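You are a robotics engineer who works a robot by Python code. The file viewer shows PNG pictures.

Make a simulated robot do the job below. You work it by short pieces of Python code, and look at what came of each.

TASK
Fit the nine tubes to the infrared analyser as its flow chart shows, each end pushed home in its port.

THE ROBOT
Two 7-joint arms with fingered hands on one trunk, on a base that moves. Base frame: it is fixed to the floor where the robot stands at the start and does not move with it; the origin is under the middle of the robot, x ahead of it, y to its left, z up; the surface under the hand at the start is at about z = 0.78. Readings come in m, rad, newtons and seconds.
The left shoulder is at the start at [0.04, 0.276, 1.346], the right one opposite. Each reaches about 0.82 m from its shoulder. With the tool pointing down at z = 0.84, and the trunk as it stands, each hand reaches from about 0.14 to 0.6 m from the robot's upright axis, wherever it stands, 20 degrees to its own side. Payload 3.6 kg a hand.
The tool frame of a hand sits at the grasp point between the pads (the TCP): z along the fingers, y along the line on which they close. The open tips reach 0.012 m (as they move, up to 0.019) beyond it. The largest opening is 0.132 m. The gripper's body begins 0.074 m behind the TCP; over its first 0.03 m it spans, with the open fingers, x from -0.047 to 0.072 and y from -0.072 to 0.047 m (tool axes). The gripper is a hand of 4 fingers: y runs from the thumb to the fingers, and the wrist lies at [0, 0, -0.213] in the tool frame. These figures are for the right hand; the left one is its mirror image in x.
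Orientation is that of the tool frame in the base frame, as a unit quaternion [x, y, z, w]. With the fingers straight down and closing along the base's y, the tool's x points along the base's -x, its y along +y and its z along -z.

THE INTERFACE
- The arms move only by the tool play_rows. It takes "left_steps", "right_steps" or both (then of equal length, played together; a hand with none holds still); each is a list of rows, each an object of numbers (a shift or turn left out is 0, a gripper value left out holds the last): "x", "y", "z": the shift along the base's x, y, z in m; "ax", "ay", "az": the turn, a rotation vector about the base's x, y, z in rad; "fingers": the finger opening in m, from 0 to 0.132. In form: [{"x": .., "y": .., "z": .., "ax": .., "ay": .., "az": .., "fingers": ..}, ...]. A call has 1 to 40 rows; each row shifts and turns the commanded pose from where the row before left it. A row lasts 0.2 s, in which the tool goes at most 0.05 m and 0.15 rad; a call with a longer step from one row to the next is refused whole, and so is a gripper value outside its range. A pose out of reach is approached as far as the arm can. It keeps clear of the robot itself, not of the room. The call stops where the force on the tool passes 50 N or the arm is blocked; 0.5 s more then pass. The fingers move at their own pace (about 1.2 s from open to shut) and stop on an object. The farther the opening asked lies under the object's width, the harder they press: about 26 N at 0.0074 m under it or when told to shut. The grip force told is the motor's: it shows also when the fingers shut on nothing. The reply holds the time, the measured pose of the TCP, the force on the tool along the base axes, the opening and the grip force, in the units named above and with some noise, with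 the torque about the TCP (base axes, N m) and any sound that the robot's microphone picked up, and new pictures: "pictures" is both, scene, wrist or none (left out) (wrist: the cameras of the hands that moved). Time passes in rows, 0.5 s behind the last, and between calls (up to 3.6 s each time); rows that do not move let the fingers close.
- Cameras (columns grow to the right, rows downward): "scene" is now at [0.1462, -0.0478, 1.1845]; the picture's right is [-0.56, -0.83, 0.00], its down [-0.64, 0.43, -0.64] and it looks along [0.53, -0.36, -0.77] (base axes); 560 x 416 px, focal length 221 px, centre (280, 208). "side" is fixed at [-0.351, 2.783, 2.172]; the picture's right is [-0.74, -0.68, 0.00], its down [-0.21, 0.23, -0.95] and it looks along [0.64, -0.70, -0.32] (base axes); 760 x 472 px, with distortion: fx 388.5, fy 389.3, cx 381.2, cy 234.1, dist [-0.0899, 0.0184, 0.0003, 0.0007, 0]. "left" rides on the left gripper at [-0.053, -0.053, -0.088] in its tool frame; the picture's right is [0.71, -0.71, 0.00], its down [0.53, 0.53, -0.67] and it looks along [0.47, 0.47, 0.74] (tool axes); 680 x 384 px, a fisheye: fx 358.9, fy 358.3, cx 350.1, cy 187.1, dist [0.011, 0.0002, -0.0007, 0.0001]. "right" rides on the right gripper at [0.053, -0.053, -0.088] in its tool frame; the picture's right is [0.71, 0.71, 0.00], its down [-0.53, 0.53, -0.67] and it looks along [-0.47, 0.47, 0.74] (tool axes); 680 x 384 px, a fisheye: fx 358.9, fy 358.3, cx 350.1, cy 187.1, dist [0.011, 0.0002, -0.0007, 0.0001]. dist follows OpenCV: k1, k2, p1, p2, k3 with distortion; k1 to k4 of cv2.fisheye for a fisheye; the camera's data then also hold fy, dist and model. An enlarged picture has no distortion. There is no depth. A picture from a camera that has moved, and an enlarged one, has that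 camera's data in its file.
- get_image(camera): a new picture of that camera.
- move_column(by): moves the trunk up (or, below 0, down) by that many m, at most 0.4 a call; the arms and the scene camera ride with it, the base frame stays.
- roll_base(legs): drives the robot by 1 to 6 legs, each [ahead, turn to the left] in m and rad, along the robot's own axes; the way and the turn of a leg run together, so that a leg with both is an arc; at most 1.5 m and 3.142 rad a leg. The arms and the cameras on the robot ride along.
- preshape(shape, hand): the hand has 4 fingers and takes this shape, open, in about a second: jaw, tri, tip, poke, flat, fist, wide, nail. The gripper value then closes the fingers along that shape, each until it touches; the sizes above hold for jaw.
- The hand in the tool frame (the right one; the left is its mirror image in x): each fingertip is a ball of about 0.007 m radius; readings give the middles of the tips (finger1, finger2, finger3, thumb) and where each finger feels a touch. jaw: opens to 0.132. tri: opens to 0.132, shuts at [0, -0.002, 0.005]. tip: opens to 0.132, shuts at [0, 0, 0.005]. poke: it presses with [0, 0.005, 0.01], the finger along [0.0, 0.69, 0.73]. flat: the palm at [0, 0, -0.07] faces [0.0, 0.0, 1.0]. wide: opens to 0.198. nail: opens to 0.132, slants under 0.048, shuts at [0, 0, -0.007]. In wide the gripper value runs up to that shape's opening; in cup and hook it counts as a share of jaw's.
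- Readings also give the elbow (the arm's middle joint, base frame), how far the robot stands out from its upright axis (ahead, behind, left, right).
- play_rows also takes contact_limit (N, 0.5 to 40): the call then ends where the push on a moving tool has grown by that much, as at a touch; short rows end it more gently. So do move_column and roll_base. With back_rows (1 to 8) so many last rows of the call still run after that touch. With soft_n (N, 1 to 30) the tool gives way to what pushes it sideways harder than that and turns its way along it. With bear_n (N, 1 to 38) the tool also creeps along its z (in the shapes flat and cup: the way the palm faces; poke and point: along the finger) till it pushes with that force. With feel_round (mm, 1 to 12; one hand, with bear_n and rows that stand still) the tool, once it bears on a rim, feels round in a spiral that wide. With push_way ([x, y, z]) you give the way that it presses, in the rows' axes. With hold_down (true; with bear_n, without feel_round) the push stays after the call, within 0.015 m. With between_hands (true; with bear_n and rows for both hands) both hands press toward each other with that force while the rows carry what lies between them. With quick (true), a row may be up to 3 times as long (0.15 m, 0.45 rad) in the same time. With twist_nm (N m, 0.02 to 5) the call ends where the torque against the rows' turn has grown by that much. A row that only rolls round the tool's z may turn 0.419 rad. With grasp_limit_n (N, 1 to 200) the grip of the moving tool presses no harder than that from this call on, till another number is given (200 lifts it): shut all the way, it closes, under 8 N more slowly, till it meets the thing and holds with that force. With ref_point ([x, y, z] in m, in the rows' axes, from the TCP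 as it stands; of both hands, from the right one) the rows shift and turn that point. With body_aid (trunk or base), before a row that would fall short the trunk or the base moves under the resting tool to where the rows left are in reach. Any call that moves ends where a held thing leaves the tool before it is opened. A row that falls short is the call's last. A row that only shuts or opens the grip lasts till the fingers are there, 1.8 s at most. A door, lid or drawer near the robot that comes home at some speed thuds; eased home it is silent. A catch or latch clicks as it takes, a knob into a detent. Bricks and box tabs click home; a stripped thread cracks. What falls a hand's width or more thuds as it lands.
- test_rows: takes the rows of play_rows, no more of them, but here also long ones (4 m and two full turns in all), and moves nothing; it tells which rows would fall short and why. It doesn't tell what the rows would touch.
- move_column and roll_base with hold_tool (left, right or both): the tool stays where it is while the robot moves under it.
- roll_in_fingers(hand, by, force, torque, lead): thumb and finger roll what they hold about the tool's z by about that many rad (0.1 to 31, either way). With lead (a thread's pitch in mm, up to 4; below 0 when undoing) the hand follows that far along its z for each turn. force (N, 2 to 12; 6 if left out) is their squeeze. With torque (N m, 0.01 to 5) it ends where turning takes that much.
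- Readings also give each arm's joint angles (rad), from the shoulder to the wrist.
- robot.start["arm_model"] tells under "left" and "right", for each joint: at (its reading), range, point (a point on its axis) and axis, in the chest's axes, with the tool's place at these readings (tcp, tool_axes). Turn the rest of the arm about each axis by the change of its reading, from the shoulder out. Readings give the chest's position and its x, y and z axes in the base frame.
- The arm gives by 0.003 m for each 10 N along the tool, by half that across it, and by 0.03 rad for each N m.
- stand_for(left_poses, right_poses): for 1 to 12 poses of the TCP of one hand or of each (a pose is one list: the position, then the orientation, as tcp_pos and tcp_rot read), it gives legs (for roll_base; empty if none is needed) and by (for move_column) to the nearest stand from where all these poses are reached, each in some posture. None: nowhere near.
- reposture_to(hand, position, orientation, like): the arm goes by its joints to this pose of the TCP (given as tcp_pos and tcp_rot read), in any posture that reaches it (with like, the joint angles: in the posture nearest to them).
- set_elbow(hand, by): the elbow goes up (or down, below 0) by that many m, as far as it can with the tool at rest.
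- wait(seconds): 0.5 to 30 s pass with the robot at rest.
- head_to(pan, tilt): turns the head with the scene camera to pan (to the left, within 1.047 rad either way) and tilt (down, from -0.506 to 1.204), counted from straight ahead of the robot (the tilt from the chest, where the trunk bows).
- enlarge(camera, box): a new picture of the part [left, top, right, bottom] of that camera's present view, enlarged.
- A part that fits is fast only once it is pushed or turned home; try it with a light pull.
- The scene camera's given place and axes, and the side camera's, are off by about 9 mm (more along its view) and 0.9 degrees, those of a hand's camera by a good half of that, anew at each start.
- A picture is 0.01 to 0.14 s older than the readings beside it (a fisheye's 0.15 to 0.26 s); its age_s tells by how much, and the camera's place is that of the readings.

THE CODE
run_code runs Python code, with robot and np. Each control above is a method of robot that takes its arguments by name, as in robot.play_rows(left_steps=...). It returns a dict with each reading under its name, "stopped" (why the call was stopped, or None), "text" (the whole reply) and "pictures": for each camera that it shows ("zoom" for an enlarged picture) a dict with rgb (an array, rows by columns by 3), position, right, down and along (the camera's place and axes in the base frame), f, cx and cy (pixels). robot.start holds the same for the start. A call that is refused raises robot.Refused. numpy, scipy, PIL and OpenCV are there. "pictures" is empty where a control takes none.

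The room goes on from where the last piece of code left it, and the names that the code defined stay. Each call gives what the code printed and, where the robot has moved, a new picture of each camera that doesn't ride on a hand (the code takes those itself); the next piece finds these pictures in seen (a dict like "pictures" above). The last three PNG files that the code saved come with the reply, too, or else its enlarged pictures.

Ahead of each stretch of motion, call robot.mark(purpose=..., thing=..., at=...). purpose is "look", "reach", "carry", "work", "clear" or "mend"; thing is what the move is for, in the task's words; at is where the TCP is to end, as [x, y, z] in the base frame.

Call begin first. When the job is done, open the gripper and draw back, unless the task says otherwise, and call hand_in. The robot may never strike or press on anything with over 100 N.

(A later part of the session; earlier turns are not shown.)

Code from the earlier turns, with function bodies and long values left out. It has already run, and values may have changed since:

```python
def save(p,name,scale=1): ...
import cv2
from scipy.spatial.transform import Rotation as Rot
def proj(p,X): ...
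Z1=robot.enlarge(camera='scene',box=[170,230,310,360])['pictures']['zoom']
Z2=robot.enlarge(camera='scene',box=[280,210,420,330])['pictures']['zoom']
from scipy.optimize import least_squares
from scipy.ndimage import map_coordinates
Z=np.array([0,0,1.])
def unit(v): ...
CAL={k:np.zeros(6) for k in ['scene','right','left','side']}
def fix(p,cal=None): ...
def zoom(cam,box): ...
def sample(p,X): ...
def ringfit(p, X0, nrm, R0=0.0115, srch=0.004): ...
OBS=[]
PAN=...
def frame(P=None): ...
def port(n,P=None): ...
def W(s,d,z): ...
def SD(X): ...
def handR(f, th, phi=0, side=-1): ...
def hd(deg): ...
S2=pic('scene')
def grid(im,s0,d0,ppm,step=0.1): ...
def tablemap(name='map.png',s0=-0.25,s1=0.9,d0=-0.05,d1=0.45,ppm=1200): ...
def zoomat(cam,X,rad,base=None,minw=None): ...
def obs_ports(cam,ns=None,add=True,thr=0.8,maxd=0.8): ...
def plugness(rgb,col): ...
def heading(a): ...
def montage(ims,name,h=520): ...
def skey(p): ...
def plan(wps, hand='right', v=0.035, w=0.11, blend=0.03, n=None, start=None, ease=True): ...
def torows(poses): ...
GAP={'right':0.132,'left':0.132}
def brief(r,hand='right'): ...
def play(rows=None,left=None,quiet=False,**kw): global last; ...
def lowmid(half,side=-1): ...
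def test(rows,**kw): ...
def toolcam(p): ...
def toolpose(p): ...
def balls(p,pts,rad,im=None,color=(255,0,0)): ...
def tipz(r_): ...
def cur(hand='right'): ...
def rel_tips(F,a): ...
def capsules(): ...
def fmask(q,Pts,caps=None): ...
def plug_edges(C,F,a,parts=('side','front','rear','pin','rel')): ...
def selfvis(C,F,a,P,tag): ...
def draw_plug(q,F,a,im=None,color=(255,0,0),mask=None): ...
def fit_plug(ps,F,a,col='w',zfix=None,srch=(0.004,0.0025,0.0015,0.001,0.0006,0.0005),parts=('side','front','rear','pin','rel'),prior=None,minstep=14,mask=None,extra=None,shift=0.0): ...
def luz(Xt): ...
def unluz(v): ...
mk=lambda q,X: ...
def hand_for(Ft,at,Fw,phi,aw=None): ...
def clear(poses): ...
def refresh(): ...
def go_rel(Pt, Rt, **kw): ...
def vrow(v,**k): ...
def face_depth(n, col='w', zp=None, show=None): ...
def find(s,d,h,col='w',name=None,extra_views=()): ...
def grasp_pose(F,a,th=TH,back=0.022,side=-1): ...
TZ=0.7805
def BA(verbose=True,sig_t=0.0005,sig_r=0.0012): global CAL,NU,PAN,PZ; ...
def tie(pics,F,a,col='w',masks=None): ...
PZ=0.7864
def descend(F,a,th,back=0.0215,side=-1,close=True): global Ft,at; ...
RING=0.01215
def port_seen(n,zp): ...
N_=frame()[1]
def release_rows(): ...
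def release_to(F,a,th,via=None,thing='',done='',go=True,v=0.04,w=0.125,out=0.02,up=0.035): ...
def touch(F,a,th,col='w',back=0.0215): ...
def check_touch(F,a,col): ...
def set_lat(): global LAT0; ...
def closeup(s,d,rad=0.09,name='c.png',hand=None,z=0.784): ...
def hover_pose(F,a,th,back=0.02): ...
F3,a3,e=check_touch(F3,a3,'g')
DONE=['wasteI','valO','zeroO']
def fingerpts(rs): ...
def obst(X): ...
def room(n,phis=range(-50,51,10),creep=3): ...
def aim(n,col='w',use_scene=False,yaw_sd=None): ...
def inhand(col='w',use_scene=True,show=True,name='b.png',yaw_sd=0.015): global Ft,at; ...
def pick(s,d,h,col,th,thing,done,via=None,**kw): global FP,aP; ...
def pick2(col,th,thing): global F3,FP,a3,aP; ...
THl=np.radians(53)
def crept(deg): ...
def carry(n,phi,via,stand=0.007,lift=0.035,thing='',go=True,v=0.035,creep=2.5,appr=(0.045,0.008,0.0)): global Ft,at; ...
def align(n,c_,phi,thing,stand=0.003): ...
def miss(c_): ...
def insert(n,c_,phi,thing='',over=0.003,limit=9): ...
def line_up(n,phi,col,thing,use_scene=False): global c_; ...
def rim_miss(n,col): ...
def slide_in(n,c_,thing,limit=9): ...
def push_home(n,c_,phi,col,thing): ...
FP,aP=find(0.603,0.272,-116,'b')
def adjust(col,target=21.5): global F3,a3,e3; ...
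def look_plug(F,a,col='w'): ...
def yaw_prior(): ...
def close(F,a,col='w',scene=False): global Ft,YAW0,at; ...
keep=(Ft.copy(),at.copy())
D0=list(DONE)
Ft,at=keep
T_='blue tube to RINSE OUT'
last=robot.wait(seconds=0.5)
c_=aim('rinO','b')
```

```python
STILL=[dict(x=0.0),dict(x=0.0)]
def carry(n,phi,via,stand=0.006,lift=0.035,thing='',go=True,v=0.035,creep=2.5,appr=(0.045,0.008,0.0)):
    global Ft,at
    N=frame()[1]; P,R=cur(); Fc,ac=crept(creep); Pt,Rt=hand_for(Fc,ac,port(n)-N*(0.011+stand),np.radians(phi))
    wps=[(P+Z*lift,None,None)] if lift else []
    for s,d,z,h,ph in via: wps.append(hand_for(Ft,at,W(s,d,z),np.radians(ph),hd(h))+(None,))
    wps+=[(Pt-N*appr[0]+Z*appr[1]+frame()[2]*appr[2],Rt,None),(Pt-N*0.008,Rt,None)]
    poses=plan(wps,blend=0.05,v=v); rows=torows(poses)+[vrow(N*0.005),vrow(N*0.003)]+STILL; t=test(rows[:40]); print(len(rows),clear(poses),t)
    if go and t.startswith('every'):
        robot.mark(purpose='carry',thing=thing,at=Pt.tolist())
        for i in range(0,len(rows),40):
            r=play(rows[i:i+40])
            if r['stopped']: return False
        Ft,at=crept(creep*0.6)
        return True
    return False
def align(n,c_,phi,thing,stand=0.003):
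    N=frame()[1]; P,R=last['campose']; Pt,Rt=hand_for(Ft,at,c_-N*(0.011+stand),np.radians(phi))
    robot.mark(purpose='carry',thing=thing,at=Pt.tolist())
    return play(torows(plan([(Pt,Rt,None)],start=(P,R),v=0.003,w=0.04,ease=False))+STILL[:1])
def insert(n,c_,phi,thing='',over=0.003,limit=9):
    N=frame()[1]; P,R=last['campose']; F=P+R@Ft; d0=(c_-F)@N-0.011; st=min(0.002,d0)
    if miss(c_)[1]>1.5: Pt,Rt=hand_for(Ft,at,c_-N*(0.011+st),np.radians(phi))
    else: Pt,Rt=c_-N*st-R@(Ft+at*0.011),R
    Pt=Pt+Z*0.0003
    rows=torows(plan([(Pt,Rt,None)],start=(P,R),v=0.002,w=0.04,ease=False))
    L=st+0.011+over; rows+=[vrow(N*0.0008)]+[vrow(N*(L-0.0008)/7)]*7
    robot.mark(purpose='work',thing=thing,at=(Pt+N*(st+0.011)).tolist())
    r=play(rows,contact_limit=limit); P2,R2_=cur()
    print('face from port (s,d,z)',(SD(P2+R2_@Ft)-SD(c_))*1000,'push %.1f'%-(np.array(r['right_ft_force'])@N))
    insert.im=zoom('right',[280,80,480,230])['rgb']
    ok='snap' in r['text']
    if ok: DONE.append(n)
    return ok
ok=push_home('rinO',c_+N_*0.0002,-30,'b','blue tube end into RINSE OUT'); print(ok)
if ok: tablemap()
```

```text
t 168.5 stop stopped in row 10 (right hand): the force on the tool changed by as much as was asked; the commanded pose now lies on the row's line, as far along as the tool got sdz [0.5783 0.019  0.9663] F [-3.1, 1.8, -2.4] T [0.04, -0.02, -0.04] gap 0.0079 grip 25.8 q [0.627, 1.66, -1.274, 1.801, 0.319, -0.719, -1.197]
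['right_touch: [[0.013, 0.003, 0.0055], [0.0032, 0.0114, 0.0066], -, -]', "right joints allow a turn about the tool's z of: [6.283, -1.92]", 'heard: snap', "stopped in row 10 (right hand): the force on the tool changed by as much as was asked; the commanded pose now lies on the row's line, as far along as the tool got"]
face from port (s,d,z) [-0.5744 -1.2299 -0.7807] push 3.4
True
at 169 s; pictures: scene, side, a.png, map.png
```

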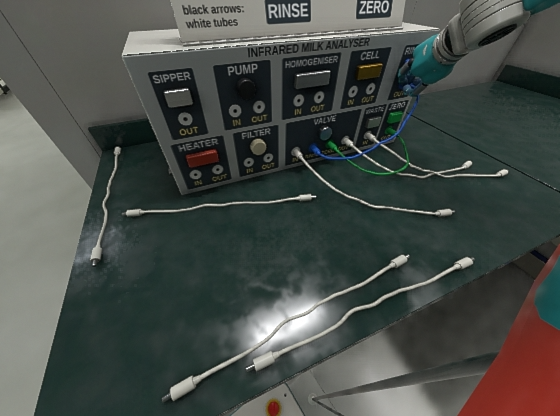

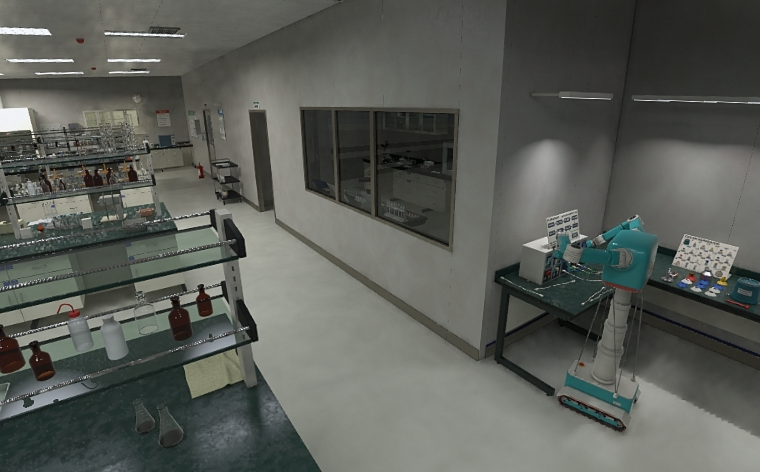

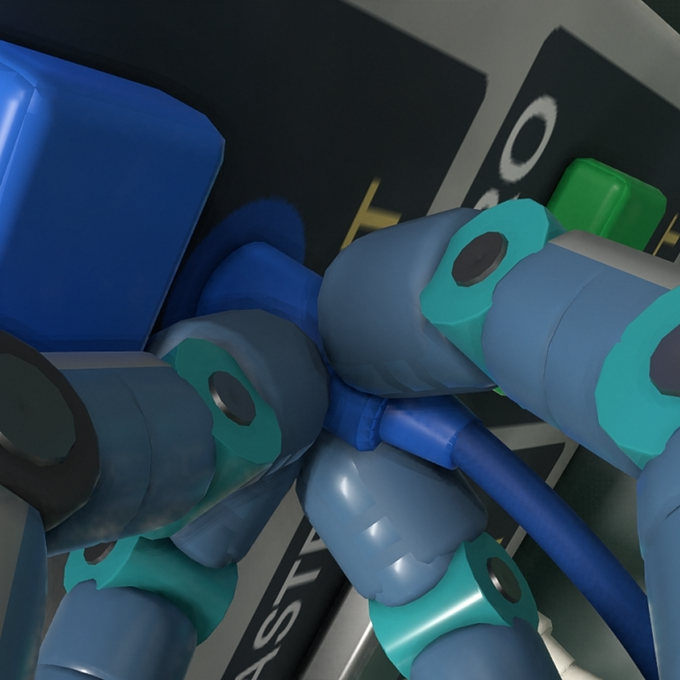

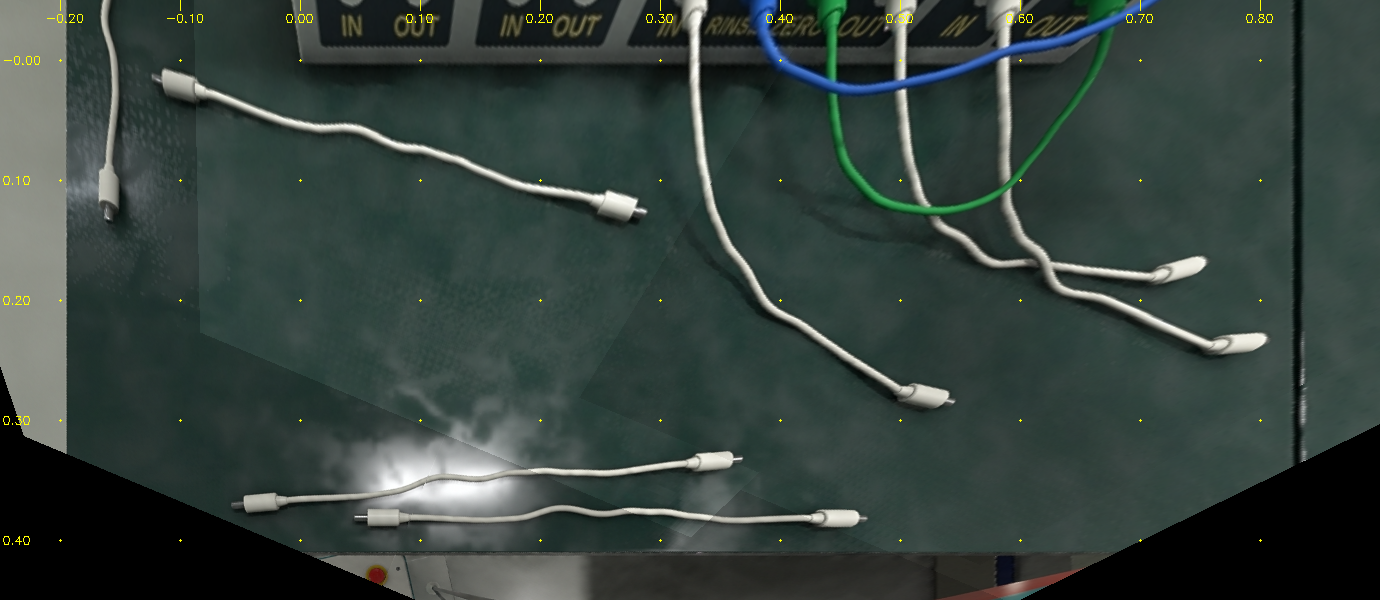

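```python
PITCH=[0.0]
def release_rows():
    N=frame()[1]; P,R=cur(); v=R@unluz([0,1,0]); v=unit(v-(v@N)*N); lw=R@unluz([1,0,0])
    pin=unluz([0,-0.0105,0.0055]); rel=[]; Pc,Rc=P.copy(),R.copy()
    for dv,g,k in[(-N*0.002,0.021,0.6),(-N*0.004,None,0.4),(-N*0.005+v*0.001,0.029,0),(-N*0.007+v*0.006,None,0)]:
        rv=-lw*np.radians(PITCH[0])*k; Rn=Rot.from_rotvec(rv).as_matrix()@Rc; d=dv+(Rc-Rn)@pin
        row=vrow(d,ax=float(rv[0]),ay=float(rv[1]),az=float(rv[2]))
        if g: row['fingers']=g
        rel.append(row); Pc=Pc+d; Rc=Rn
    return rel,Pc,Rc,v
def release_to(F,a,th,via=None,thing='',done='',go=True,v=0.04,w=0.125,out=0.02,up=0.035):
    N=frame()[1]; rel,P1,R,vup=release_rows(); Ph,Rg=hover_pose(F,a,th); g0=GAP['right']; GAP['right']=0.029
    wps=[(P1-N*out+vup*up,None,None)]+list(via or [])+[(Ph+Z*0.03-Rg[:,2]*0.01,Rg,None),(Ph,Rg,None)]
    poses=plan(wps,start=(P1,R),v=v,w=w,blend=0.05); GAP['right']=g0
    Pg,_=grasp_pose(F,a,th,0.0215); Pg[2]=TZ+0.02
    rows=rel+torows(poses); t=test((rows+[vrow(Pg-Ph)])[:40]); print(len(rows),clear(poses),t)
    if not(go and t.startswith('every')): return False
    robot.mark(purpose='clear',thing=done,at=P1.tolist())
    r=play(rel,grasp_limit_n=5)
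    if r['stopped']: return False
    robot.mark(purpose='reach',thing=thing,at=Ph.tolist())
    rows=torows(plan(wps,v=v,w=w,blend=0.05))+STILL[:1]
    for i in range(0,len(rows),40):
        r=play(rows[i:i+40],grasp_limit_n=200)
        if r['stopped']: return False
    print(r['right_fingertips']); return True
def hover_pose(F,a,th):
    Pg,Rg=grasp_pose(F,a,th,0.0215); Pg[2]=TZ+0.0218; return Pg-unit([a[0],a[1],0])*0.02+Z*0.017,Rg
def pick2(col,th,thing):
    global F3,a3,FP,aP,e3
    F2,a2=look_plug(FP,aP,col)
    if np.linalg.norm(F2-FP)>0.004: print('plug not where it was'); return False
    robot.mark(purpose='reach',thing=thing,at=grasp_pose(F2,a2,th)[0].tolist())
    F3,a3,e3=touch(F2,a2,th,col,back=0.022)
    if abs(last['campose'][0][2]-0.802)>0.0025 or abs(e3[1])>3: return False
    if 16<e3[0]<19.5 or 23<e3[0]<27: return adjust(col)
    return 19.5<=e3[0]<=23
PITCH[0]=8
ok=pick(0.795,0.234,-85,'w',THl,'WASTE tube, second end','blue tube end in RINSE OUT',via=[(W(0.68,0.18,0.95),handR(hd(-50),THl),None)],out=0.035,up=0.025); print(ok)
if ok:
    im0=cv2.imread('b.png')[...,::-1]
    F,a,ps=close(F3,a3,'w'); montage([im0,inhand.ims[0]],'b.png'); room('cellO',range(-40,61,10))
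```

```text
plug at [0.7923 0.2352 0.7864] heading -85.9 [(67, 67)]
21 ('panel', (0.034, 'kn3', 0), 'table', (0.025, 'kn0', 17)) every row is in reach
t 169.8 stop None sdz [0.574  0.0383 0.9753] F [-0.3, 0.4, -0.6] T [0.0, 0.0, -0.01] gap 0.0288 grip 0.0 q [0.475, 1.726, -1.218, 1.895, -0.035, -0.695, -0.895]
["right joints allow a turn about the tool's z of: [6.283, -2.269]"]
t 173.8 stop None sdz [0.7534 0.2373 0.8149] F [1.0, 0.0, -0.4] T [0.01, -0.02, 0.0] gap 0.0294 grip 0.1 q [0.25, 1.422, -1.285, 1.452, 0.485, -1.131, 0.23]
["right joints allow a turn about the tool's z of: [6.283, -3.665]"]
[[0.0213, 0.0007, 0.0052], [-0.0006, 0.0209, 0.0042], [-0.0215, -0.0002, 0.0042], [0.0, -0.0201, 0.0048]]
hand cam: diff [-4.8911  0.9807  0.8397] heading -87.1 (was -85.9) [(56, 57)]
t 175.7 stop stopped in row 6 (right hand): the force on the tool changed by as much as was asked; the commanded pose now lies on the row's line, as far along as the tool got sdz [0.771  0.2391 0.8028] F [0.5, 0.3, 1.3] T [0.04, -0.01, -0.03] gap 0.0301 grip 0.0 q [0.243, 1.377, -1.285, 1.34, 0.487, -1.072, 0.206]
['right_touch: [[0.0377, 0.0035, -0.0032], [0.0045, 0.0388, -0.0029], -, -]', "right joints allow a turn about the tool's z of: [6.283, -3.665]", "stopped in row 6 (right hand): the force on the tool changed by as much as was asked; the commanded pose now lies on the row's line, as far along as the tool got"]
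face from pinch (along,left,up) [18.291   0.9402 -2.8144] yaw 0.6 [(57, 62)] tcp z 0.8030
t 177.3 stop stopped in row 4 (right hand): the force on the tool changed by as much as was asked; the commanded pose now lies on the row's line, as far along as the tool got sdz [0.7658 0.2366 0.8029] F [-0.4, 0.2, 1.9] T [0.04, 0.0, -0.01] gap 0.0294 grip 0.1 q [0.246, 1.374, -1.283, 1.347, 0.489, -1.082, 0.204]
['right_touch: [[0.0262, 0.0044, 0.0103], [0.0038, 0.0389, -0.0026], -, -]', "right joints allow a turn about the tool's z of: [6.283, -3.665]", "stopped in row 4 (right hand): the force on the tool changed by as much as was asked; the commanded pose now lies on the row's line, as far along as the tool got"]
face from pinch (along,left,up) [21.1996 -0.5212 -2.8412] yaw 1.6 [(55, 58)] tcp z 0.8008
True
t 179.2 stop None sdz [0.7667 0.2375 0.802 ] F [0.6, 1.2, -0.6] T [0.03, 0.01, -0.03] gap 0.0071 grip 25.7 q [0.244, 1.374, -1.283, 1.347, 0.485, -1.084, 0.208]
['right_mean force: [-0.04, 0.08, 0.17]', 'right_touch: [[0.011, 0.003, 0.0054], [0.0032, 0.0144, 0.0044], -, -]', "right joints allow a turn about the tool's z of: [6.283, -3.665]"]
[[0.0128, 0.0004, 0.0032], [-0.0002, 0.0159, 0.0036], [-0.006, 0.0002, 0.0048], [-0.0005, -0.0003, 0.0022]]
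face [ 2.378   2.0822 24.6944] theta 54.4 yaw 2.1 [(28, 30)] shift [0. 0. 0.]
cellO  -40   2.1 block   f3 |  -6.3 block   f3 |   0.1 block   f3
cellO  -30   1.8 block   f3 |  -6.1 block   f3 |   0.4 block   f3
cellO  -20   1.1 block   f2 |  -2.8 block   f2 |   2.8 block   f2
cellO  -10  -0.1 block   f2 |  -4.6 block   f2 |   1.0 block   f2
cellO    0  -0.9 block   f2 |  -5.4 block   f2 |  -0.2 block   f2
cellO   10  -1.1 block   f2 |  -6.5 block   f2 |  -0.9 block   f2
cellO   20  -1.2 block   f2 |  -6.7 block   f2 |  -1.0 block   f2
cellO   30  -0.6 block   f2 |  -6.7 block   f2 |  -1.0 block   f2
cellO   40   2.2 block   f2 |  -3.8 block   f2 |  -0.7 block   f2
cellO   50   5.7 block   f2 |   0.8 block   f2 |   1.9 block   f2
cellO   60   7.0 panel   f2 |   4.1 panel   f2 |   5.7 block   f2
at 179 s; pictures: scene, side, b.png
```

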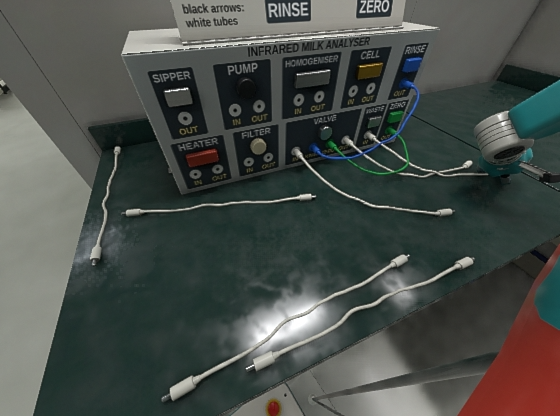

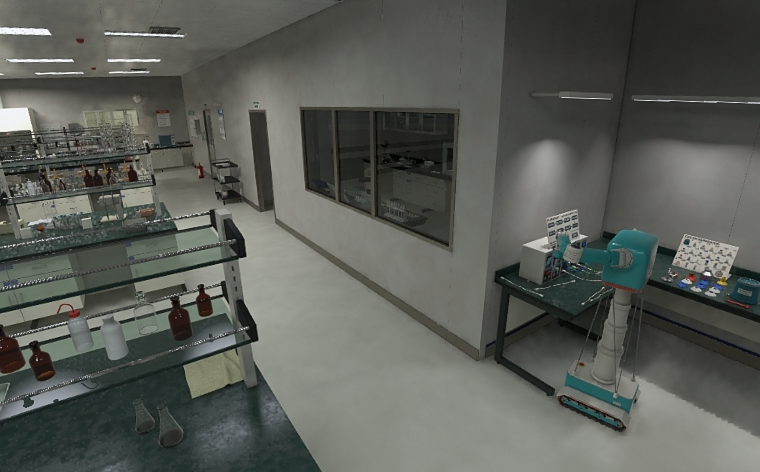

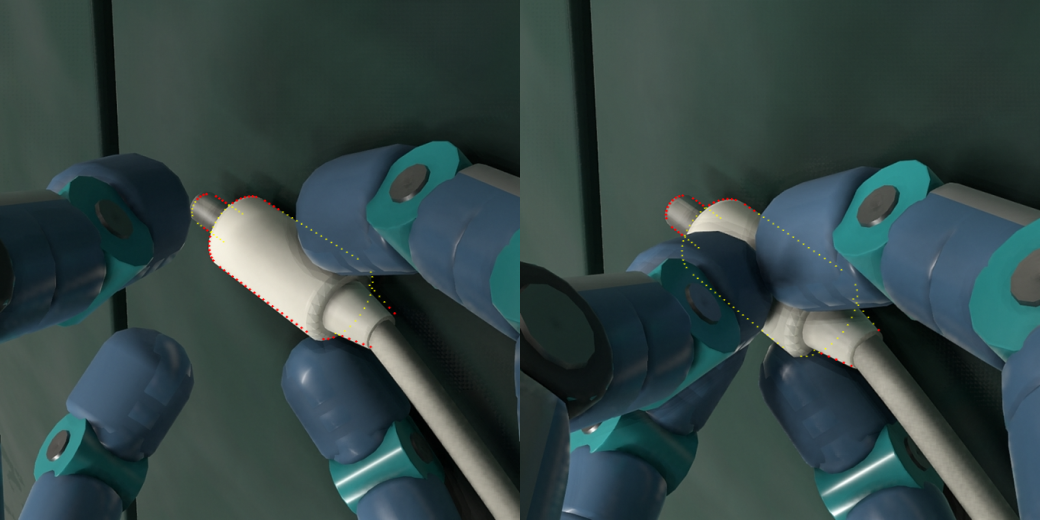

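```python
def look_plug(F,a,col='w'):
    zr=zoomat('right',F-a*0.013,0.03); last['campose']=toolpose(zr); caps=capsules(); mk=lambda q,X:fmask(q,X,caps)
    F2,a2,inl=fit_plug([zr],F,a,col=col,mask=mk,prior=(0.004,0.03),extra=lambda F_,a_:[(F_[2]-PZ)/0.0006,a_[2]/0.02])
    print('hand cam: diff',(SD(F2)-SD(F))*1000,'heading %.1f (was %.1f)'%(heading(a2),heading(a)),inl)
    look_plug.im=draw_plug(fix(zr),F2,a2,mask=mk); save(look_plug.im,'b.png')
    if inl[0][0]<20: return F,a
    k=0.85 if inl[0][0]>35 else 0.5
    return F+(F2-F)*k,unit(unit([a2[0],a2[1],0])+a)
def pick2(col,th,thing):
    global F3,a3,FP,aP,e3
    F2,a2=look_plug(FP,aP,col)
    if np.linalg.norm(F2-FP)>0.007: print('plug not where it was'); return False
    robot.mark(purpose='reach',thing=thing,at=grasp_pose(F2,a2,th)[0].tolist())
    F3,a3,e3=touch(F2,a2,th,col,back=0.0215)
    if abs(last['campose'][0][2]-0.802)>0.0025 or abs(e3[1])>3: return False
    if 16<e3[0]<19.3 or 23.2<e3[0]<27: return adjust(col)
    return 19.3<=e3[0]<=23.2
T_='WASTE tube to CELL OUT'
if carry('cellO',-20,[(0.73,0.19,0.87,-60,0),(0.58,0.15,0.95,-20,-10)],thing=T_,lift=0.03,appr=(0.055,0.004,0.01)): print(line_up('cellO',-20,'w',T_))
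```

```text
22 ('panel', (0.043, 'kn2', 18), 'table', (0.007, 'kn0', 0)) every row is in reach
t 184.1 stop None sdz [0.4826 0.0376 0.9686] F [-0.2, 0.4, 0.2] T [0.0, -0.01, -0.03] gap 0.0071 grip 25.8 q [0.557, 1.578, -1.208, 2.044, 0.059, -0.981, -0.812]
['right_mean force: [0.0, -0.14, -0.39]', 'right_touch: [[0.0113, 0.0036, 0.007], [0.0029, 0.0139, 0.0051], -, -]', "right joints allow a turn about the tool's z of: [6.283, -2.443]"]
face [ 3.4082  2.6383 22.9435] theta 50.5 yaw 4.2 [(23, 26)] shift [0. 0. 0.]
ring [-0.1796  0.8691 -1.9345] 12.31 0.82
pin tip from port (s,d,z) [-0.6625  6.2062  1.4647] yaw 2.4 pitch 0.8
t 185.2 stop None sdz [0.4823 0.0334 0.9676] F [-1.1, -0.4, -0.5] T [-0.01, -0.01, 0.0] gap 0.0071 grip 26.0 q [0.583, 1.555, -1.206, 2.03, 0.122, -1.018, -0.84]
['right_touch: [[0.0115, 0.0033, 0.0069], [0.0033, 0.0139, 0.0038], -, -]', "right joints allow a turn about the tool's z of: [6.109, -2.443]"]
face [ 3.3874  2.6014 22.89  ] theta 50.2 yaw 4.2 [(23, 24)] shift [0. 0. 0.]
ring [-0.2093  0.      1.1446] 12.09 0.75
pin tip from port (s,d,z) [-0.5907  1.9776 -1.6492] yaw 0.3 pitch 0.1
True
at 185 s; pictures: scene, side, b.png
```

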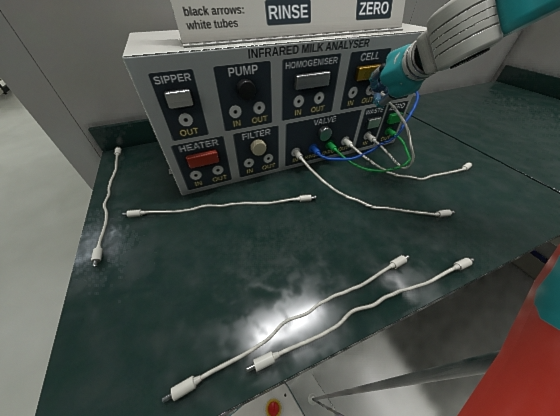

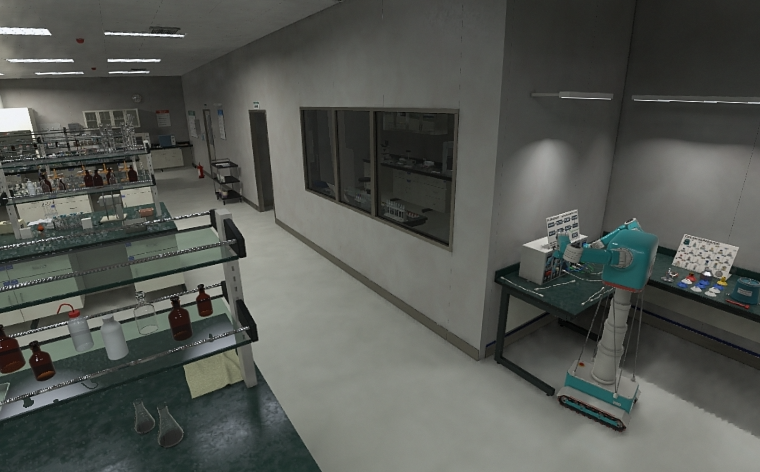

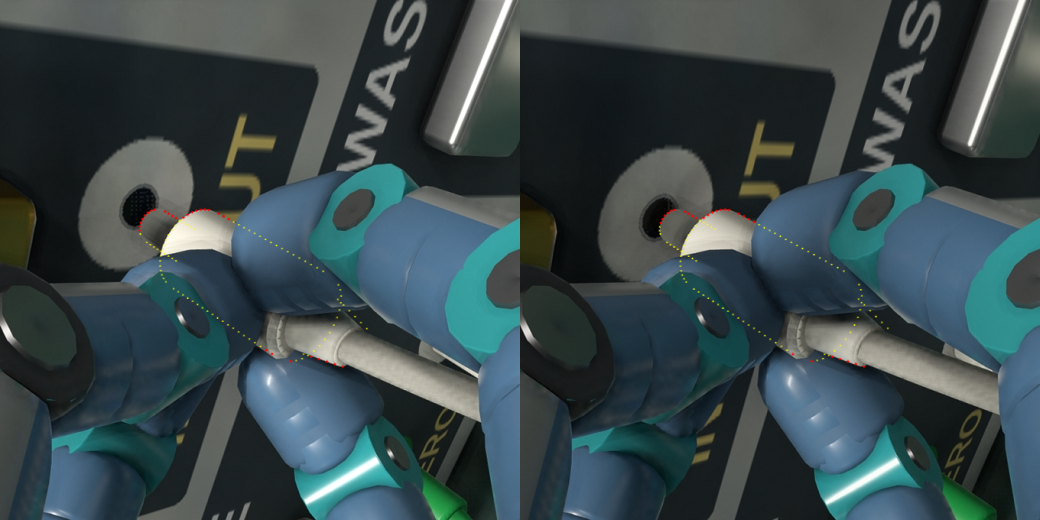

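```python
def fixn(p):
    c=dict(CAL); c[p['cam']]=CAL[p['cam']]+NU.get(skey(p),np.zeros(6)); return fix(p,c)
OP=4000; os0,oz1=0.0,1.05; ow,oh=int(0.56*OP),int(0.265*OP)
o_,N_,S_=frame(); XO=(o_+S_*(os0+np.arange(ow)/OP)[None,:,None]+Z*(oz1-np.arange(oh)/OP)[:,None,None]).reshape(-1,3)
k2=skey(S2); srcs={id(p):p for p,_,_,_ in OBS if p['cam']=='scene' and skey(p)==k2}; srcs=list(srcs.values())+[Z1,Z2]
ORT=np.zeros((oh*ow,3),np.float32); best=np.full(oh*ow,-1e9)
for p in srcs:
    q=fixn(p); uv=proj(q,XO); h,w=p['rgb'].shape[:2]; m=np.minimum(np.minimum(uv[:,0],w-1-uv[:,0]),np.minimum(uv[:,1],h-1-uv[:,1]))
    sc=np.where(m>3,np.minimum(m,60)+(100 if skey(p)==k2 else 0),-1e9); up=sc>best
    ORT[up]=sample(q,XO[up]); best[up]=sc[up]
ORT=ORT.reshape(oh,ow,3); save(ORT.astype(np.uint8),'ort.png',0.6)
OG=cv2.GaussianBlur(ORT.max(-1),(0,0),1.0)
okm=np.ones((oh,ow),np.uint8)
def blank(s0,s1,z0,z1): okm[max(0,int((oz1-z1)*OP)):int((oz1-z0)*OP),max(0,int((s0-os0)*OP)):int((s1-os0)*OP)]=0
Sx=PAN['s']
for sc_,hw,zr_ in[(Sx['sipO'],.021,'zu'),(Sx['homI']+.025,.037,'zu'),(Sx['cellI']+.025,.027,'zu'),(Sx['heatI']+.025,.032,'zl'),(Sx['wasteI'],.021,'zl'),(Sx['pumpI']+.025,.017,'zu'),(Sx['filtI']+.025,.017,'zl'),(Sx['valR']+.025,.017,'zl')]:
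    blank(sc_-hw-0.006,sc_+hw+0.02,PAN[zr_]+0.014,PAN[zr_]+0.061)
CORN=cv2.goodFeaturesToTrack(cv2.GaussianBlur(OG,(0,0),2),1500,0.004,14,mask=okm,blockSize=15).reshape(-1,2).round().astype(int); print(len(CORN))
def relocate(n,box=(150,0,520,300),zp=None,verbose=True):
    # camera correction (base frame) from the panel's print
    zp=zp or zoom('right',box); q=fix(zp); o,N,S=frame(); ps_,_,pz=SD(port(n)); H=20; M=16; obs=[]
    g=cv2.GaussianBlur(zp['rgb'].max(-1).astype(np.float32),(0,0),0.7); h,w=g.shape; caps=capsules()
    C3=o+np.outer(os0+CORN[:,0]/OP,S)+np.outer(oz1-CORN[:,1]/OP,Z); sel=(np.linalg.norm(C3-port(n),axis=1)<0.11)&(CORN[:,0]>H)&(CORN[:,1]>H)&(CORN[:,0]<ow-H-1)&(CORN[:,1]<oh-H-1)
    sel&=((C3-q['position'])@q['along']>0.03); sel&=fmask(q,C3,caps); rr=np.arange(-H-M,H+M+1)/OP
    for (cx,cy),X in zip(CORN[sel],C3[sel]):
        G=(X+S*rr[None,:,None]-Z*rr[:,None,None]).reshape(-1,3); uv=proj(q,G)
        if (uv<1).any() or (uv[:,0]>w-2).any() or (uv[:,1]>h-2).any(): continue
        pa=map_coordinates(g,[uv[:,1],uv[:,0]],order=1).reshape(len(rr),-1).astype(np.float32); pa=cv2.GaussianBlur(pa,(0,0),1.3)
        cc=cv2.matchTemplate(pa,OG[cy-H:cy+H+1,cx-H:cx+H+1],cv2.TM_CCOEFF_NORMED); j,i=np.unravel_index(cc.argmax(),cc.shape)
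        if cc[j,i]<0.92 or not(0<i<2*M and 0<j<2*M): continue
        Hs=-np.array([[cc[j,i+1]-2*cc[j,i]+cc[j,i-1],(cc[j+1,i+1]+cc[j-1,i-1]-cc[j+1,i-1]-cc[j-1,i+1])/4],[0,cc[j+1,i]-2*cc[j,i]+cc[j-1,i]]]);Hs[1,0]=Hs[0,1]
        if np.linalg.eigvalsh(Hs)[0]<0.003: continue
        dl=np.linalg.solve(Hs,[(cc[j,i+1]-cc[j,i-1])/2,(cc[j+1,i]-cc[j-1,i])/2])
        obs.append((X,X+S*(i+dl[0]-M)/OP-Z*(j+dl[1]-M)/OP))
    if len(obs)<5:
        print('print match: too few',len(obs)); return None
    A=np.array([a for a,b in obs]);B=np.array([b for a,b in obs]); C=q['position']; rays=(B-C)/np.linalg.norm(B-C,axis=1)[:,None]
    def res(x): return np.r_[(np.cross(A-C-x[:3],Rot.from_rotvec(x[3:]).apply(rays))/0.00015).ravel(),x[:3]/0.002,x[3:]/0.002]
    s=least_squares(res,np.zeros(6),loss='soft_l1',x_scale=1e-3); x=s.x
    c=C+Rot.from_rotvec(x[3:]).inv().apply(port(n)-C-x[:3])   # the port in this picture's frame
    cov=np.linalg.inv(s.jac.T@s.jac); rv=unit(port(n)-C); sd=np.sqrt(rv@cov[:3,:3]@rv)
    if verbose: print('print match: n',len(obs),'rms %.2f'%np.sqrt(np.mean(s.fun[:-6]**2)),'port off',(SD(c)-SD(port(n)))*1000,'depth sd %.2f'%(sd*1000))
    return c,sd
out=relocate('cellO'); P,R=last['campose']; print((SD(P+R@(Ft+at*0.011))-SD(out[0]))*1000)
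```

```text
866
print match: n 30 rms 1.15 port off [-0.3627 -0.5438  0.7476] depth sd 0.11
[-0.4373  2.5214 -1.2521]
at 185 s; pictures: ort.png
```

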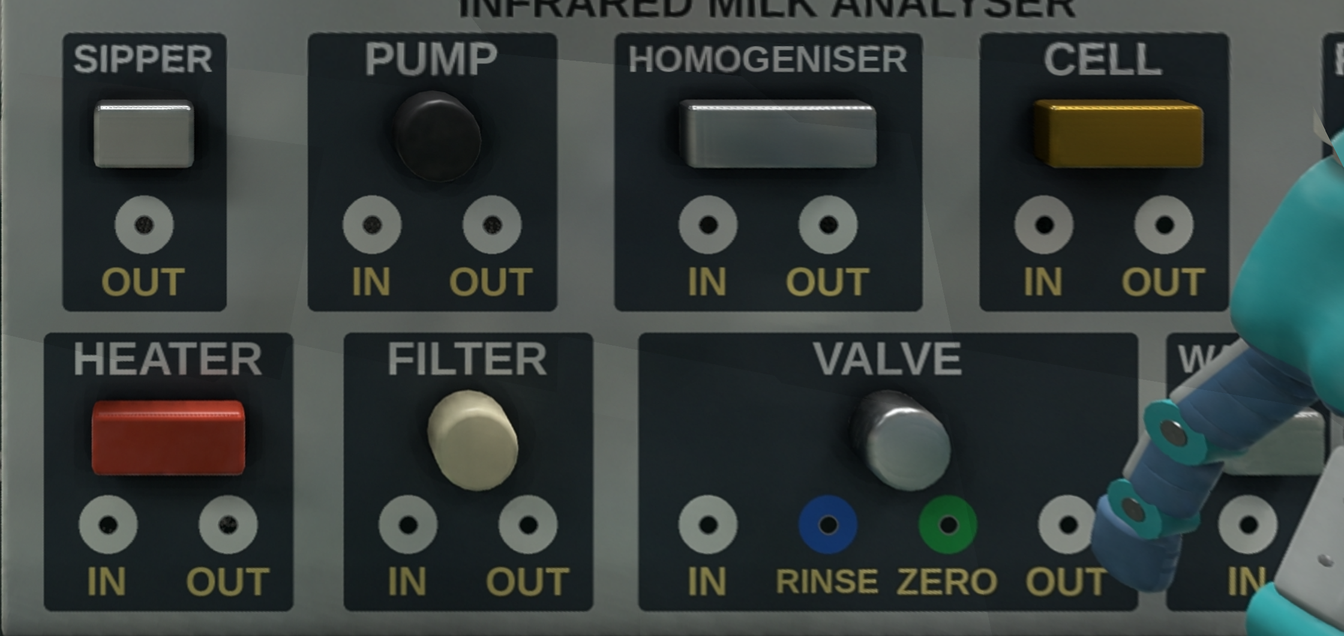

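```python
def port_seen(n,zp):
    q=fix(zp); out=relocate(n); c0=out[0] if out else port(n)
    uv,R_,inl,c_=ringfit(q,c0,frame()[1],0.0122,0.002); ok=inl>0.45 and abs(R_-0.0122)<0.0004
    print('ring',(SD(c_)-SD(port(n)))*1000,round(R_*1000,2),round(inl,2))
    if out and out[1]<0.0007:
        return (c_+c0)/2 if ok and np.linalg.norm(c_-c0)<0.0008 else c0
    k=1+0.75*(RING/R_-1) if inl>0.7 else 1
    return q['position']+(c_-q['position'])*k if ok else port(n)
ok=push_home('cellO',out[0],-20,'w','WASTE tube end into CELL OUT'); print(ok)
if ok: tablemap()
```

```text
t 187.7 stop stopped in row 9 (right hand): the force on the tool changed by as much as was asked; the commanded pose now lies on the row's line, as far along as the tool got sdz [0.4824 0.0226 0.9691] F [-2.8, -0.2, -1.9] T [-0.07, 0.0, 0.07] gap 0.0071 grip 26.5 q [0.6, 1.536, -1.201, 1.991, 0.145, -1.002, -0.867]
['right_touch: [[0.0107, 0.0032, 0.0072], [0.0025, 0.0141, 0.0061], [-0.025, -0.0045, -0.004], -]', "right joints allow a turn about the tool's z of: [6.109, -2.793]", "stopped in row 9 (right hand): the force on the tool changed by as much as was asked; the commanded pose now lies on the row's line, as far along as the tool got"]
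face from port (s,d,z) [ 0.128   3.5226 -0.5686] push 2.7
face before panel by 3.0 mm
False
at 188 s; pictures: scene, side, a.png
```

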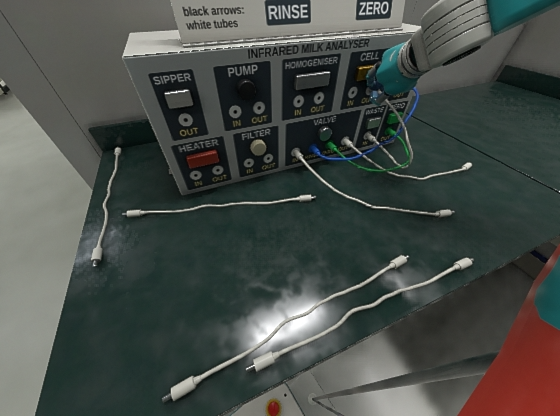

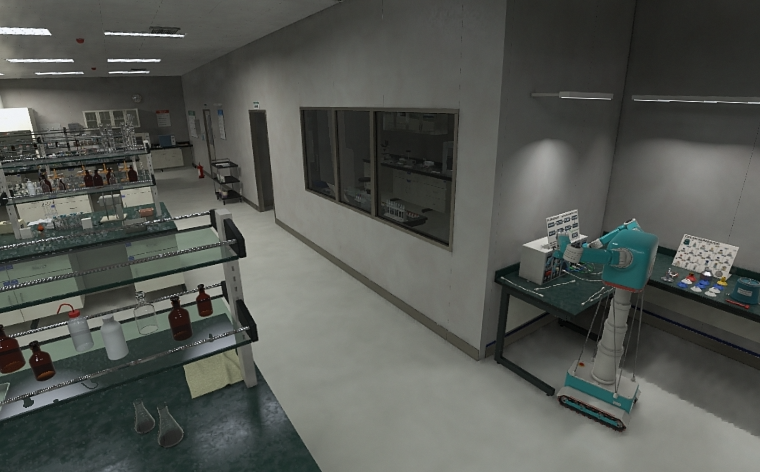

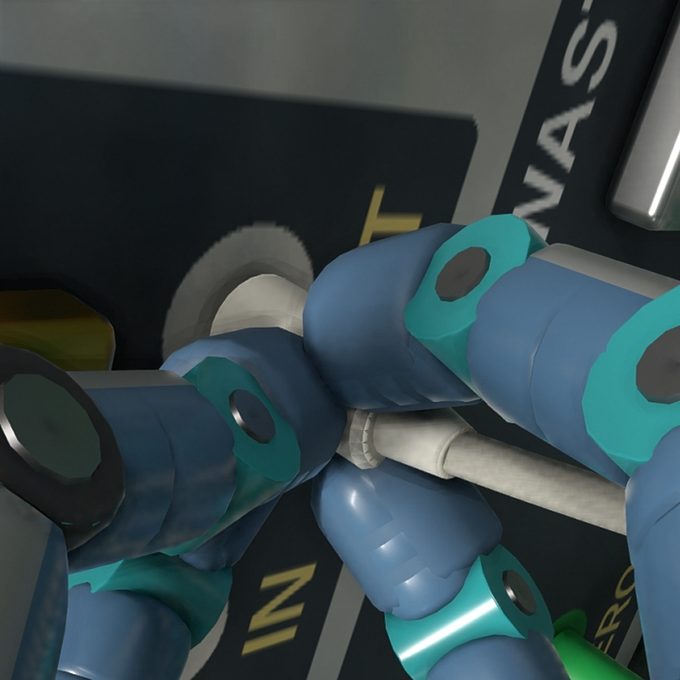

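```python
def roll_on(n,deg,thing,L=0.0065):
    N=frame()[1]; P,R=cur(); rv=N*np.radians(deg)/4
    robot.mark(purpose='work',thing=thing,at=(P+N*0.003).tolist())
    r=play([vrow(-N*0.0003,ax=rv[0],ay=rv[1],az=rv[2])]+[vrow(N*0.0001,ax=rv[0],ay=rv[1],az=rv[2])]*3+[vrow(N*L/4)]*4,ref_point=(R@Ft).tolist(),contact_limit=9)
    P2,R2_=cur(); print('face from port',(SD(P2+R2_@Ft)-SD(port(n)))*1000); ok='snap' in r['text']
    if ok: DONE.append(n)
    save(zoom('right',[280,80,480,230]),'a.png'); return ok
ok=roll_on('cellO',-20,'WASTE tube end into CELL OUT'); print(ok)
if ok: tablemap()
```

```text
t 190.2 stop stopped in row 8 (right hand): the force on the tool changed by as much as was asked; the commanded pose now lies on the row's line, as far along as the tool got sdz [0.4778 0.0197 0.9674] F [-4.0, 1.0, -1.4] T [-0.02, -0.04, -0.06] gap 0.0071 grip 26.0 q [0.654, 1.388, -1.271, 1.962, 0.03, -1.333, -1.089]
['right_touch: [[0.0114, 0.0035, 0.0075], [0.0033, 0.0143, 0.0058], -, -]', "right joints allow a turn about the tool's z of: [6.109, -2.443]", 'heard: snap', "stopped in row 8 (right hand): the force on the tool changed by as much as was asked; the commanded pose now lies on the row's line, as far along as the tool got"]
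face from port [-1.026  -0.0687 -0.4809]
True
at 190 s; pictures: scene, side, a.png, map.png
```

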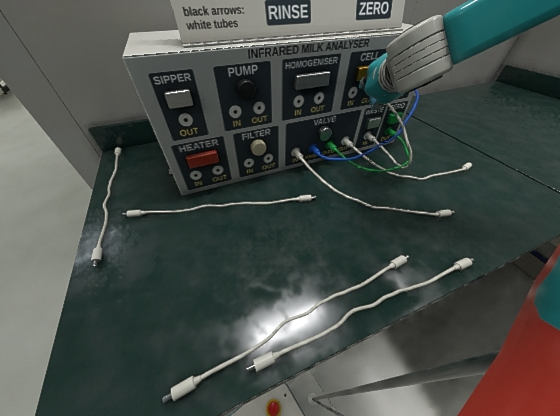

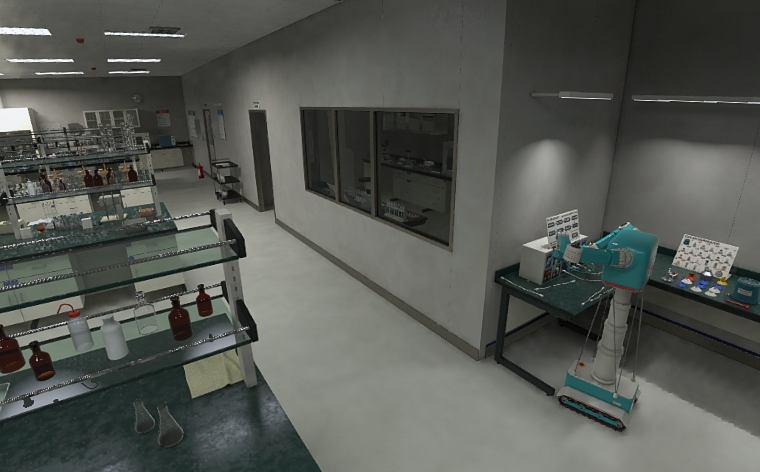

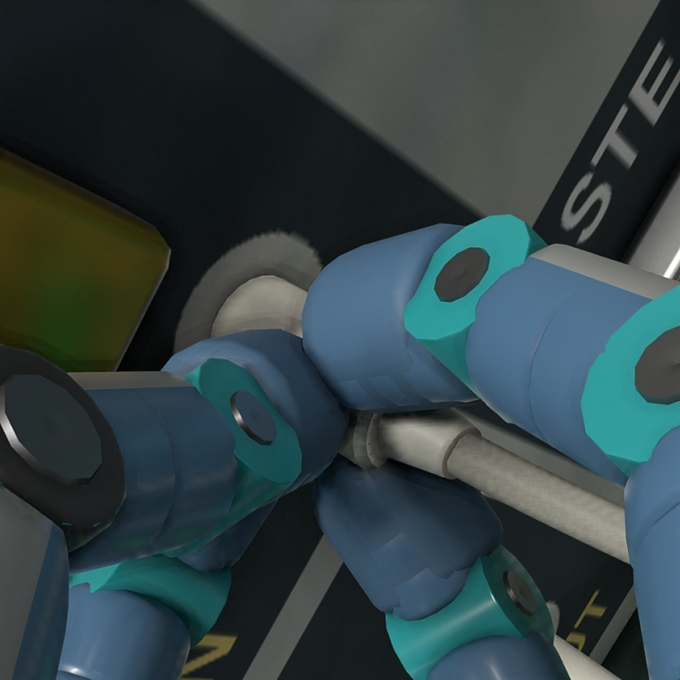

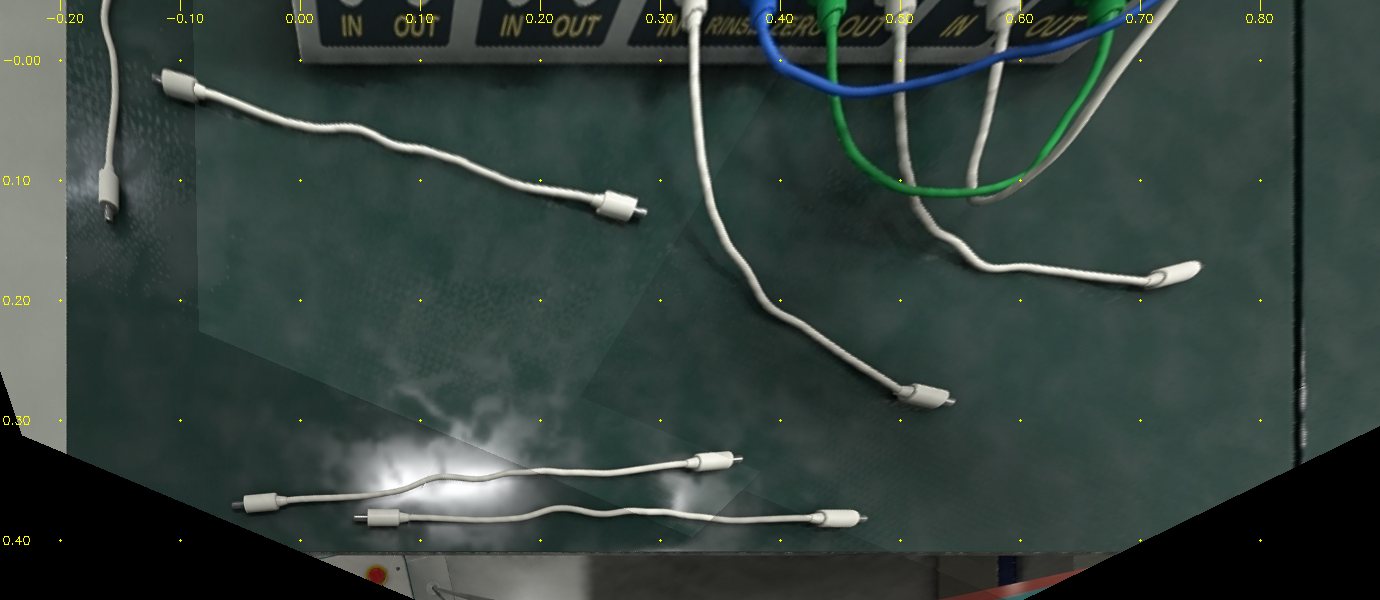

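```python
PITCH[0]=8
ok=pick(0.738,0.174,-74,'w',THl,'VALVE OUT tube, second end','WASTE tube end in CELL OUT',via=[(W(0.60,0.20,0.97),handR(hd(-45),THl),None)],out=0.04,up=0.03); print(ok)
if ok:
    im0=cv2.imread('b.png')[...,::-1]
    F,a,ps=close(F3,a3,'w'); montage([im0,inhand.ims[0]],'b.png'); room('cellI',range(-60,-29,10))
```

```text
plug at [0.7383 0.1757 0.7864] heading -75.8 [(65, 65)]
20 ('panel', (0.041, 'kn2', 0), 'table', (0.025, 'kn0', 16)) every row is in reach
t 191.5 stop None sdz [0.4727 0.0377 0.9733] F [0.1, 0.1, 0.9] T [-0.03, 0.0, 0.01] gap 0.0292 grip 0.1 q [0.572, 1.433, -1.288, 2.046, -0.188, -1.333, -0.984]
["right joints allow a turn about the tool's z of: [6.283, -2.618]"]
t 195.2 stop None sdz [0.7    0.1865 0.8181] F [0.4, 0.2, 0.0] T [0.01, 0.0, 0.01] gap 0.029 grip 0.0 q [0.281, 1.356, -1.222, 1.508, 0.356, -1.201, 0.138]
["right joints allow a turn about the tool's z of: [6.283, -3.665]"]
[[0.0211, -0.0002, 0.0044], [0.0003, 0.0212, 0.0046], [-0.0211, -0.0002, 0.0056], [0.0002, -0.0208, 0.0045]]
hand cam: diff [-6.2836  1.3995 -0.2052] heading -76.7 (was -75.8) [(46, 52)]
t 197.1 stop stopped in row 6 (right hand): the force on the tool changed by as much as was asked; the commanded pose now lies on the row's line, as far along as the tool got sdz [0.7143 0.1803 0.8029] F [0.2, 1.0, 2.6] T [0.07, 0.01, 0.02] gap 0.0283 grip 0.1 q [0.283, 1.299, -1.223, 1.382, 0.354, -1.136, 0.113]
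['right_touch: [[0.0373, 0.0039, -0.0033], [0.0039, 0.0391, -0.0027], -, -]', "right joints allow a turn about the tool's z of: [6.283, -3.665]", "stopped in row 6 (right hand): the force on the tool changed by as much as was asked; the commanded pose now lies on the row's line, as far along as the tool got"]
face from pinch (along,left,up) [19.9309 -0.8076 -2.6893] yaw 1.3 [(54, 61)] tcp z 0.8020
True
t 199.1 stop None sdz [0.7149 0.1805 0.8019] F [-0.3, 0.0, 0.0] T [0.0, 0.01, -0.02] gap 0.0088 grip 25.7 q [0.283, 1.299, -1.223, 1.381, 0.353, -1.136, 0.115]
['right_mean force: [-0.06, -0.24, 0.12]', 'right_touch: [[0.0118, 0.0014, 0.0042], [0.0017, 0.0126, 0.004], -, -]', "right joints allow a turn about the tool's z of: [6.283, -3.665]"]
[[0.014, -0.0006, 0.0023], [0.0003, 0.0139, 0.0042], [-0.0049, 0.0003, 0.004], [0.0001, -0.0033, 0.0021]]
face [-0.0574  2.2776 21.8868] theta 53.9 yaw -0.7 [(34, 38)] shift [0. 0. 0.]
cellI  -60   4.9 panel   f2 |   2.0 panel   f3 |   2.3 block   f3
cellI  -50   4.9 panel   f2 |  -1.9 block   f3 |  -1.5 block   f3
cellI  -40   2.4 block   f3 |  -6.7 block   f3 |  -3.0 block   f3
cellI  -30   0.4 block   f3 |  -7.7 block   f3 |  -3.0 block   f3
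at 199 s; pictures: scene, side, b.png
```

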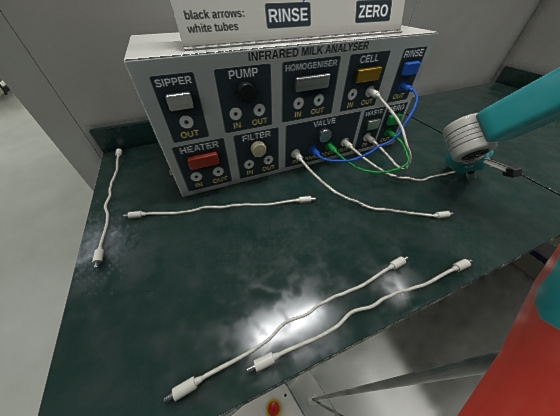

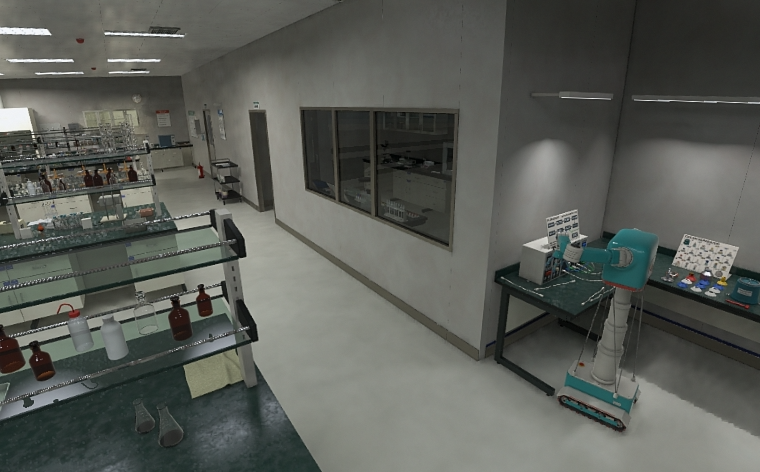

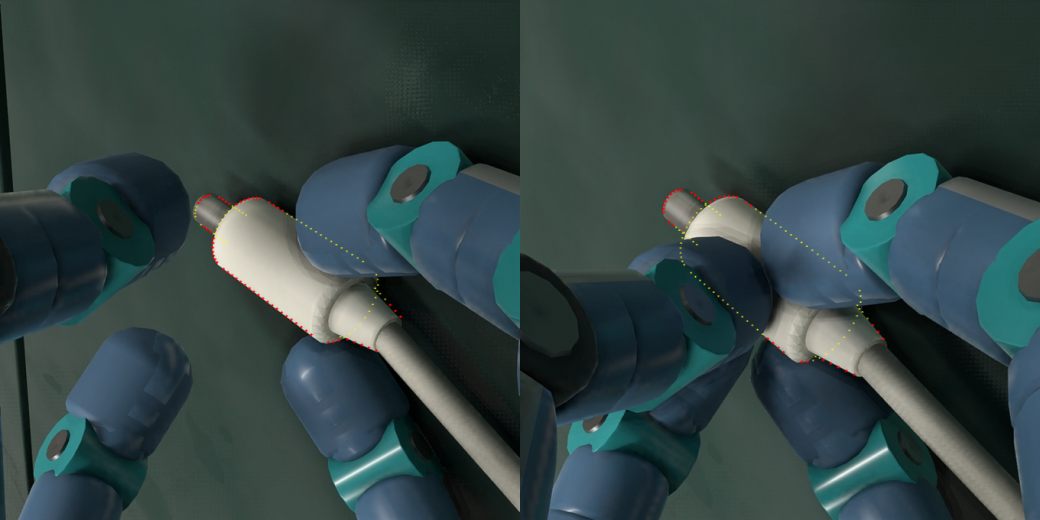

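```python
T_='VALVE OUT tube to CELL IN'
if carry('cellI',-48,[(0.67,0.20,0.86,-65,0),(0.52,0.19,0.955,-30,-20)],thing=T_,lift=0.03,appr=(0.06,0.004,0.0)): print(line_up('cellI',-48,'w',T_))
```

```text
23 ('panel', (0.041, 'kn3', 19), 'table', (0.007, 'kn0', 0)) every row is in reach
t 203.8 stop None sdz [0.4272 0.0349 0.9646] F [-0.4, -0.2, -0.6] T [0.0, -0.04, 0.0] gap 0.0084 grip 26.2 q [0.693, 1.276, -1.332, 2.023, -0.028, -1.518, -1.22]
['right_mean force: [-0.12, 0.02, -0.16]', 'right_touch: [[0.0122, 0.0028, 0.0045], [0.0034, 0.0117, 0.0046], -, -]', "right joints allow a turn about the tool's z of: [5.934, -2.443]"]
face [-0.0299  2.6677 22.2859] theta 51.2 yaw -1.1 [(30, 38)] shift [0. 0. 0.]
print match: n 14 rms 1.39 port off [-1.313   0.3831  1.2518] depth sd 0.25
ring [-1.2921  0.3831  1.091 ] 12.15 0.76
pin tip from port (s,d,z) [2.512  4.55   0.4086] yaw 0.0 pitch 0.6
t 204.5 stop None sdz [0.4257 0.0343 0.9636] F [-0.4, -0.6, 0.6] T [-0.01, -0.02, 0.0] gap 0.0084 grip 26.0 q [0.702, 1.271, -1.33, 2.019, -0.012, -1.522, -1.237]
['right_touch: [[0.0127, 0.0024, 0.0057], [0.0033, 0.0123, 0.0048], -, -]', "right joints allow a turn about the tool's z of: [5.934, -2.443]"]
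face [-0.5302  2.5577 21.3798] theta 50.4 yaw -2.3 [(29, 35)] shift [0. 0. 0.]
print match: n 12 rms 0.62 port off [-2.6324 -0.4535  0.4575] depth sd 0.27
ring [-2.6959 -0.4535  0.3056] 12.17 0.76
pin tip from port (s,d,z) [1.209  4.7328 1.2798] yaw -0.3 pitch 1.4
True
at 205 s; pictures: scene, side, b.png
```

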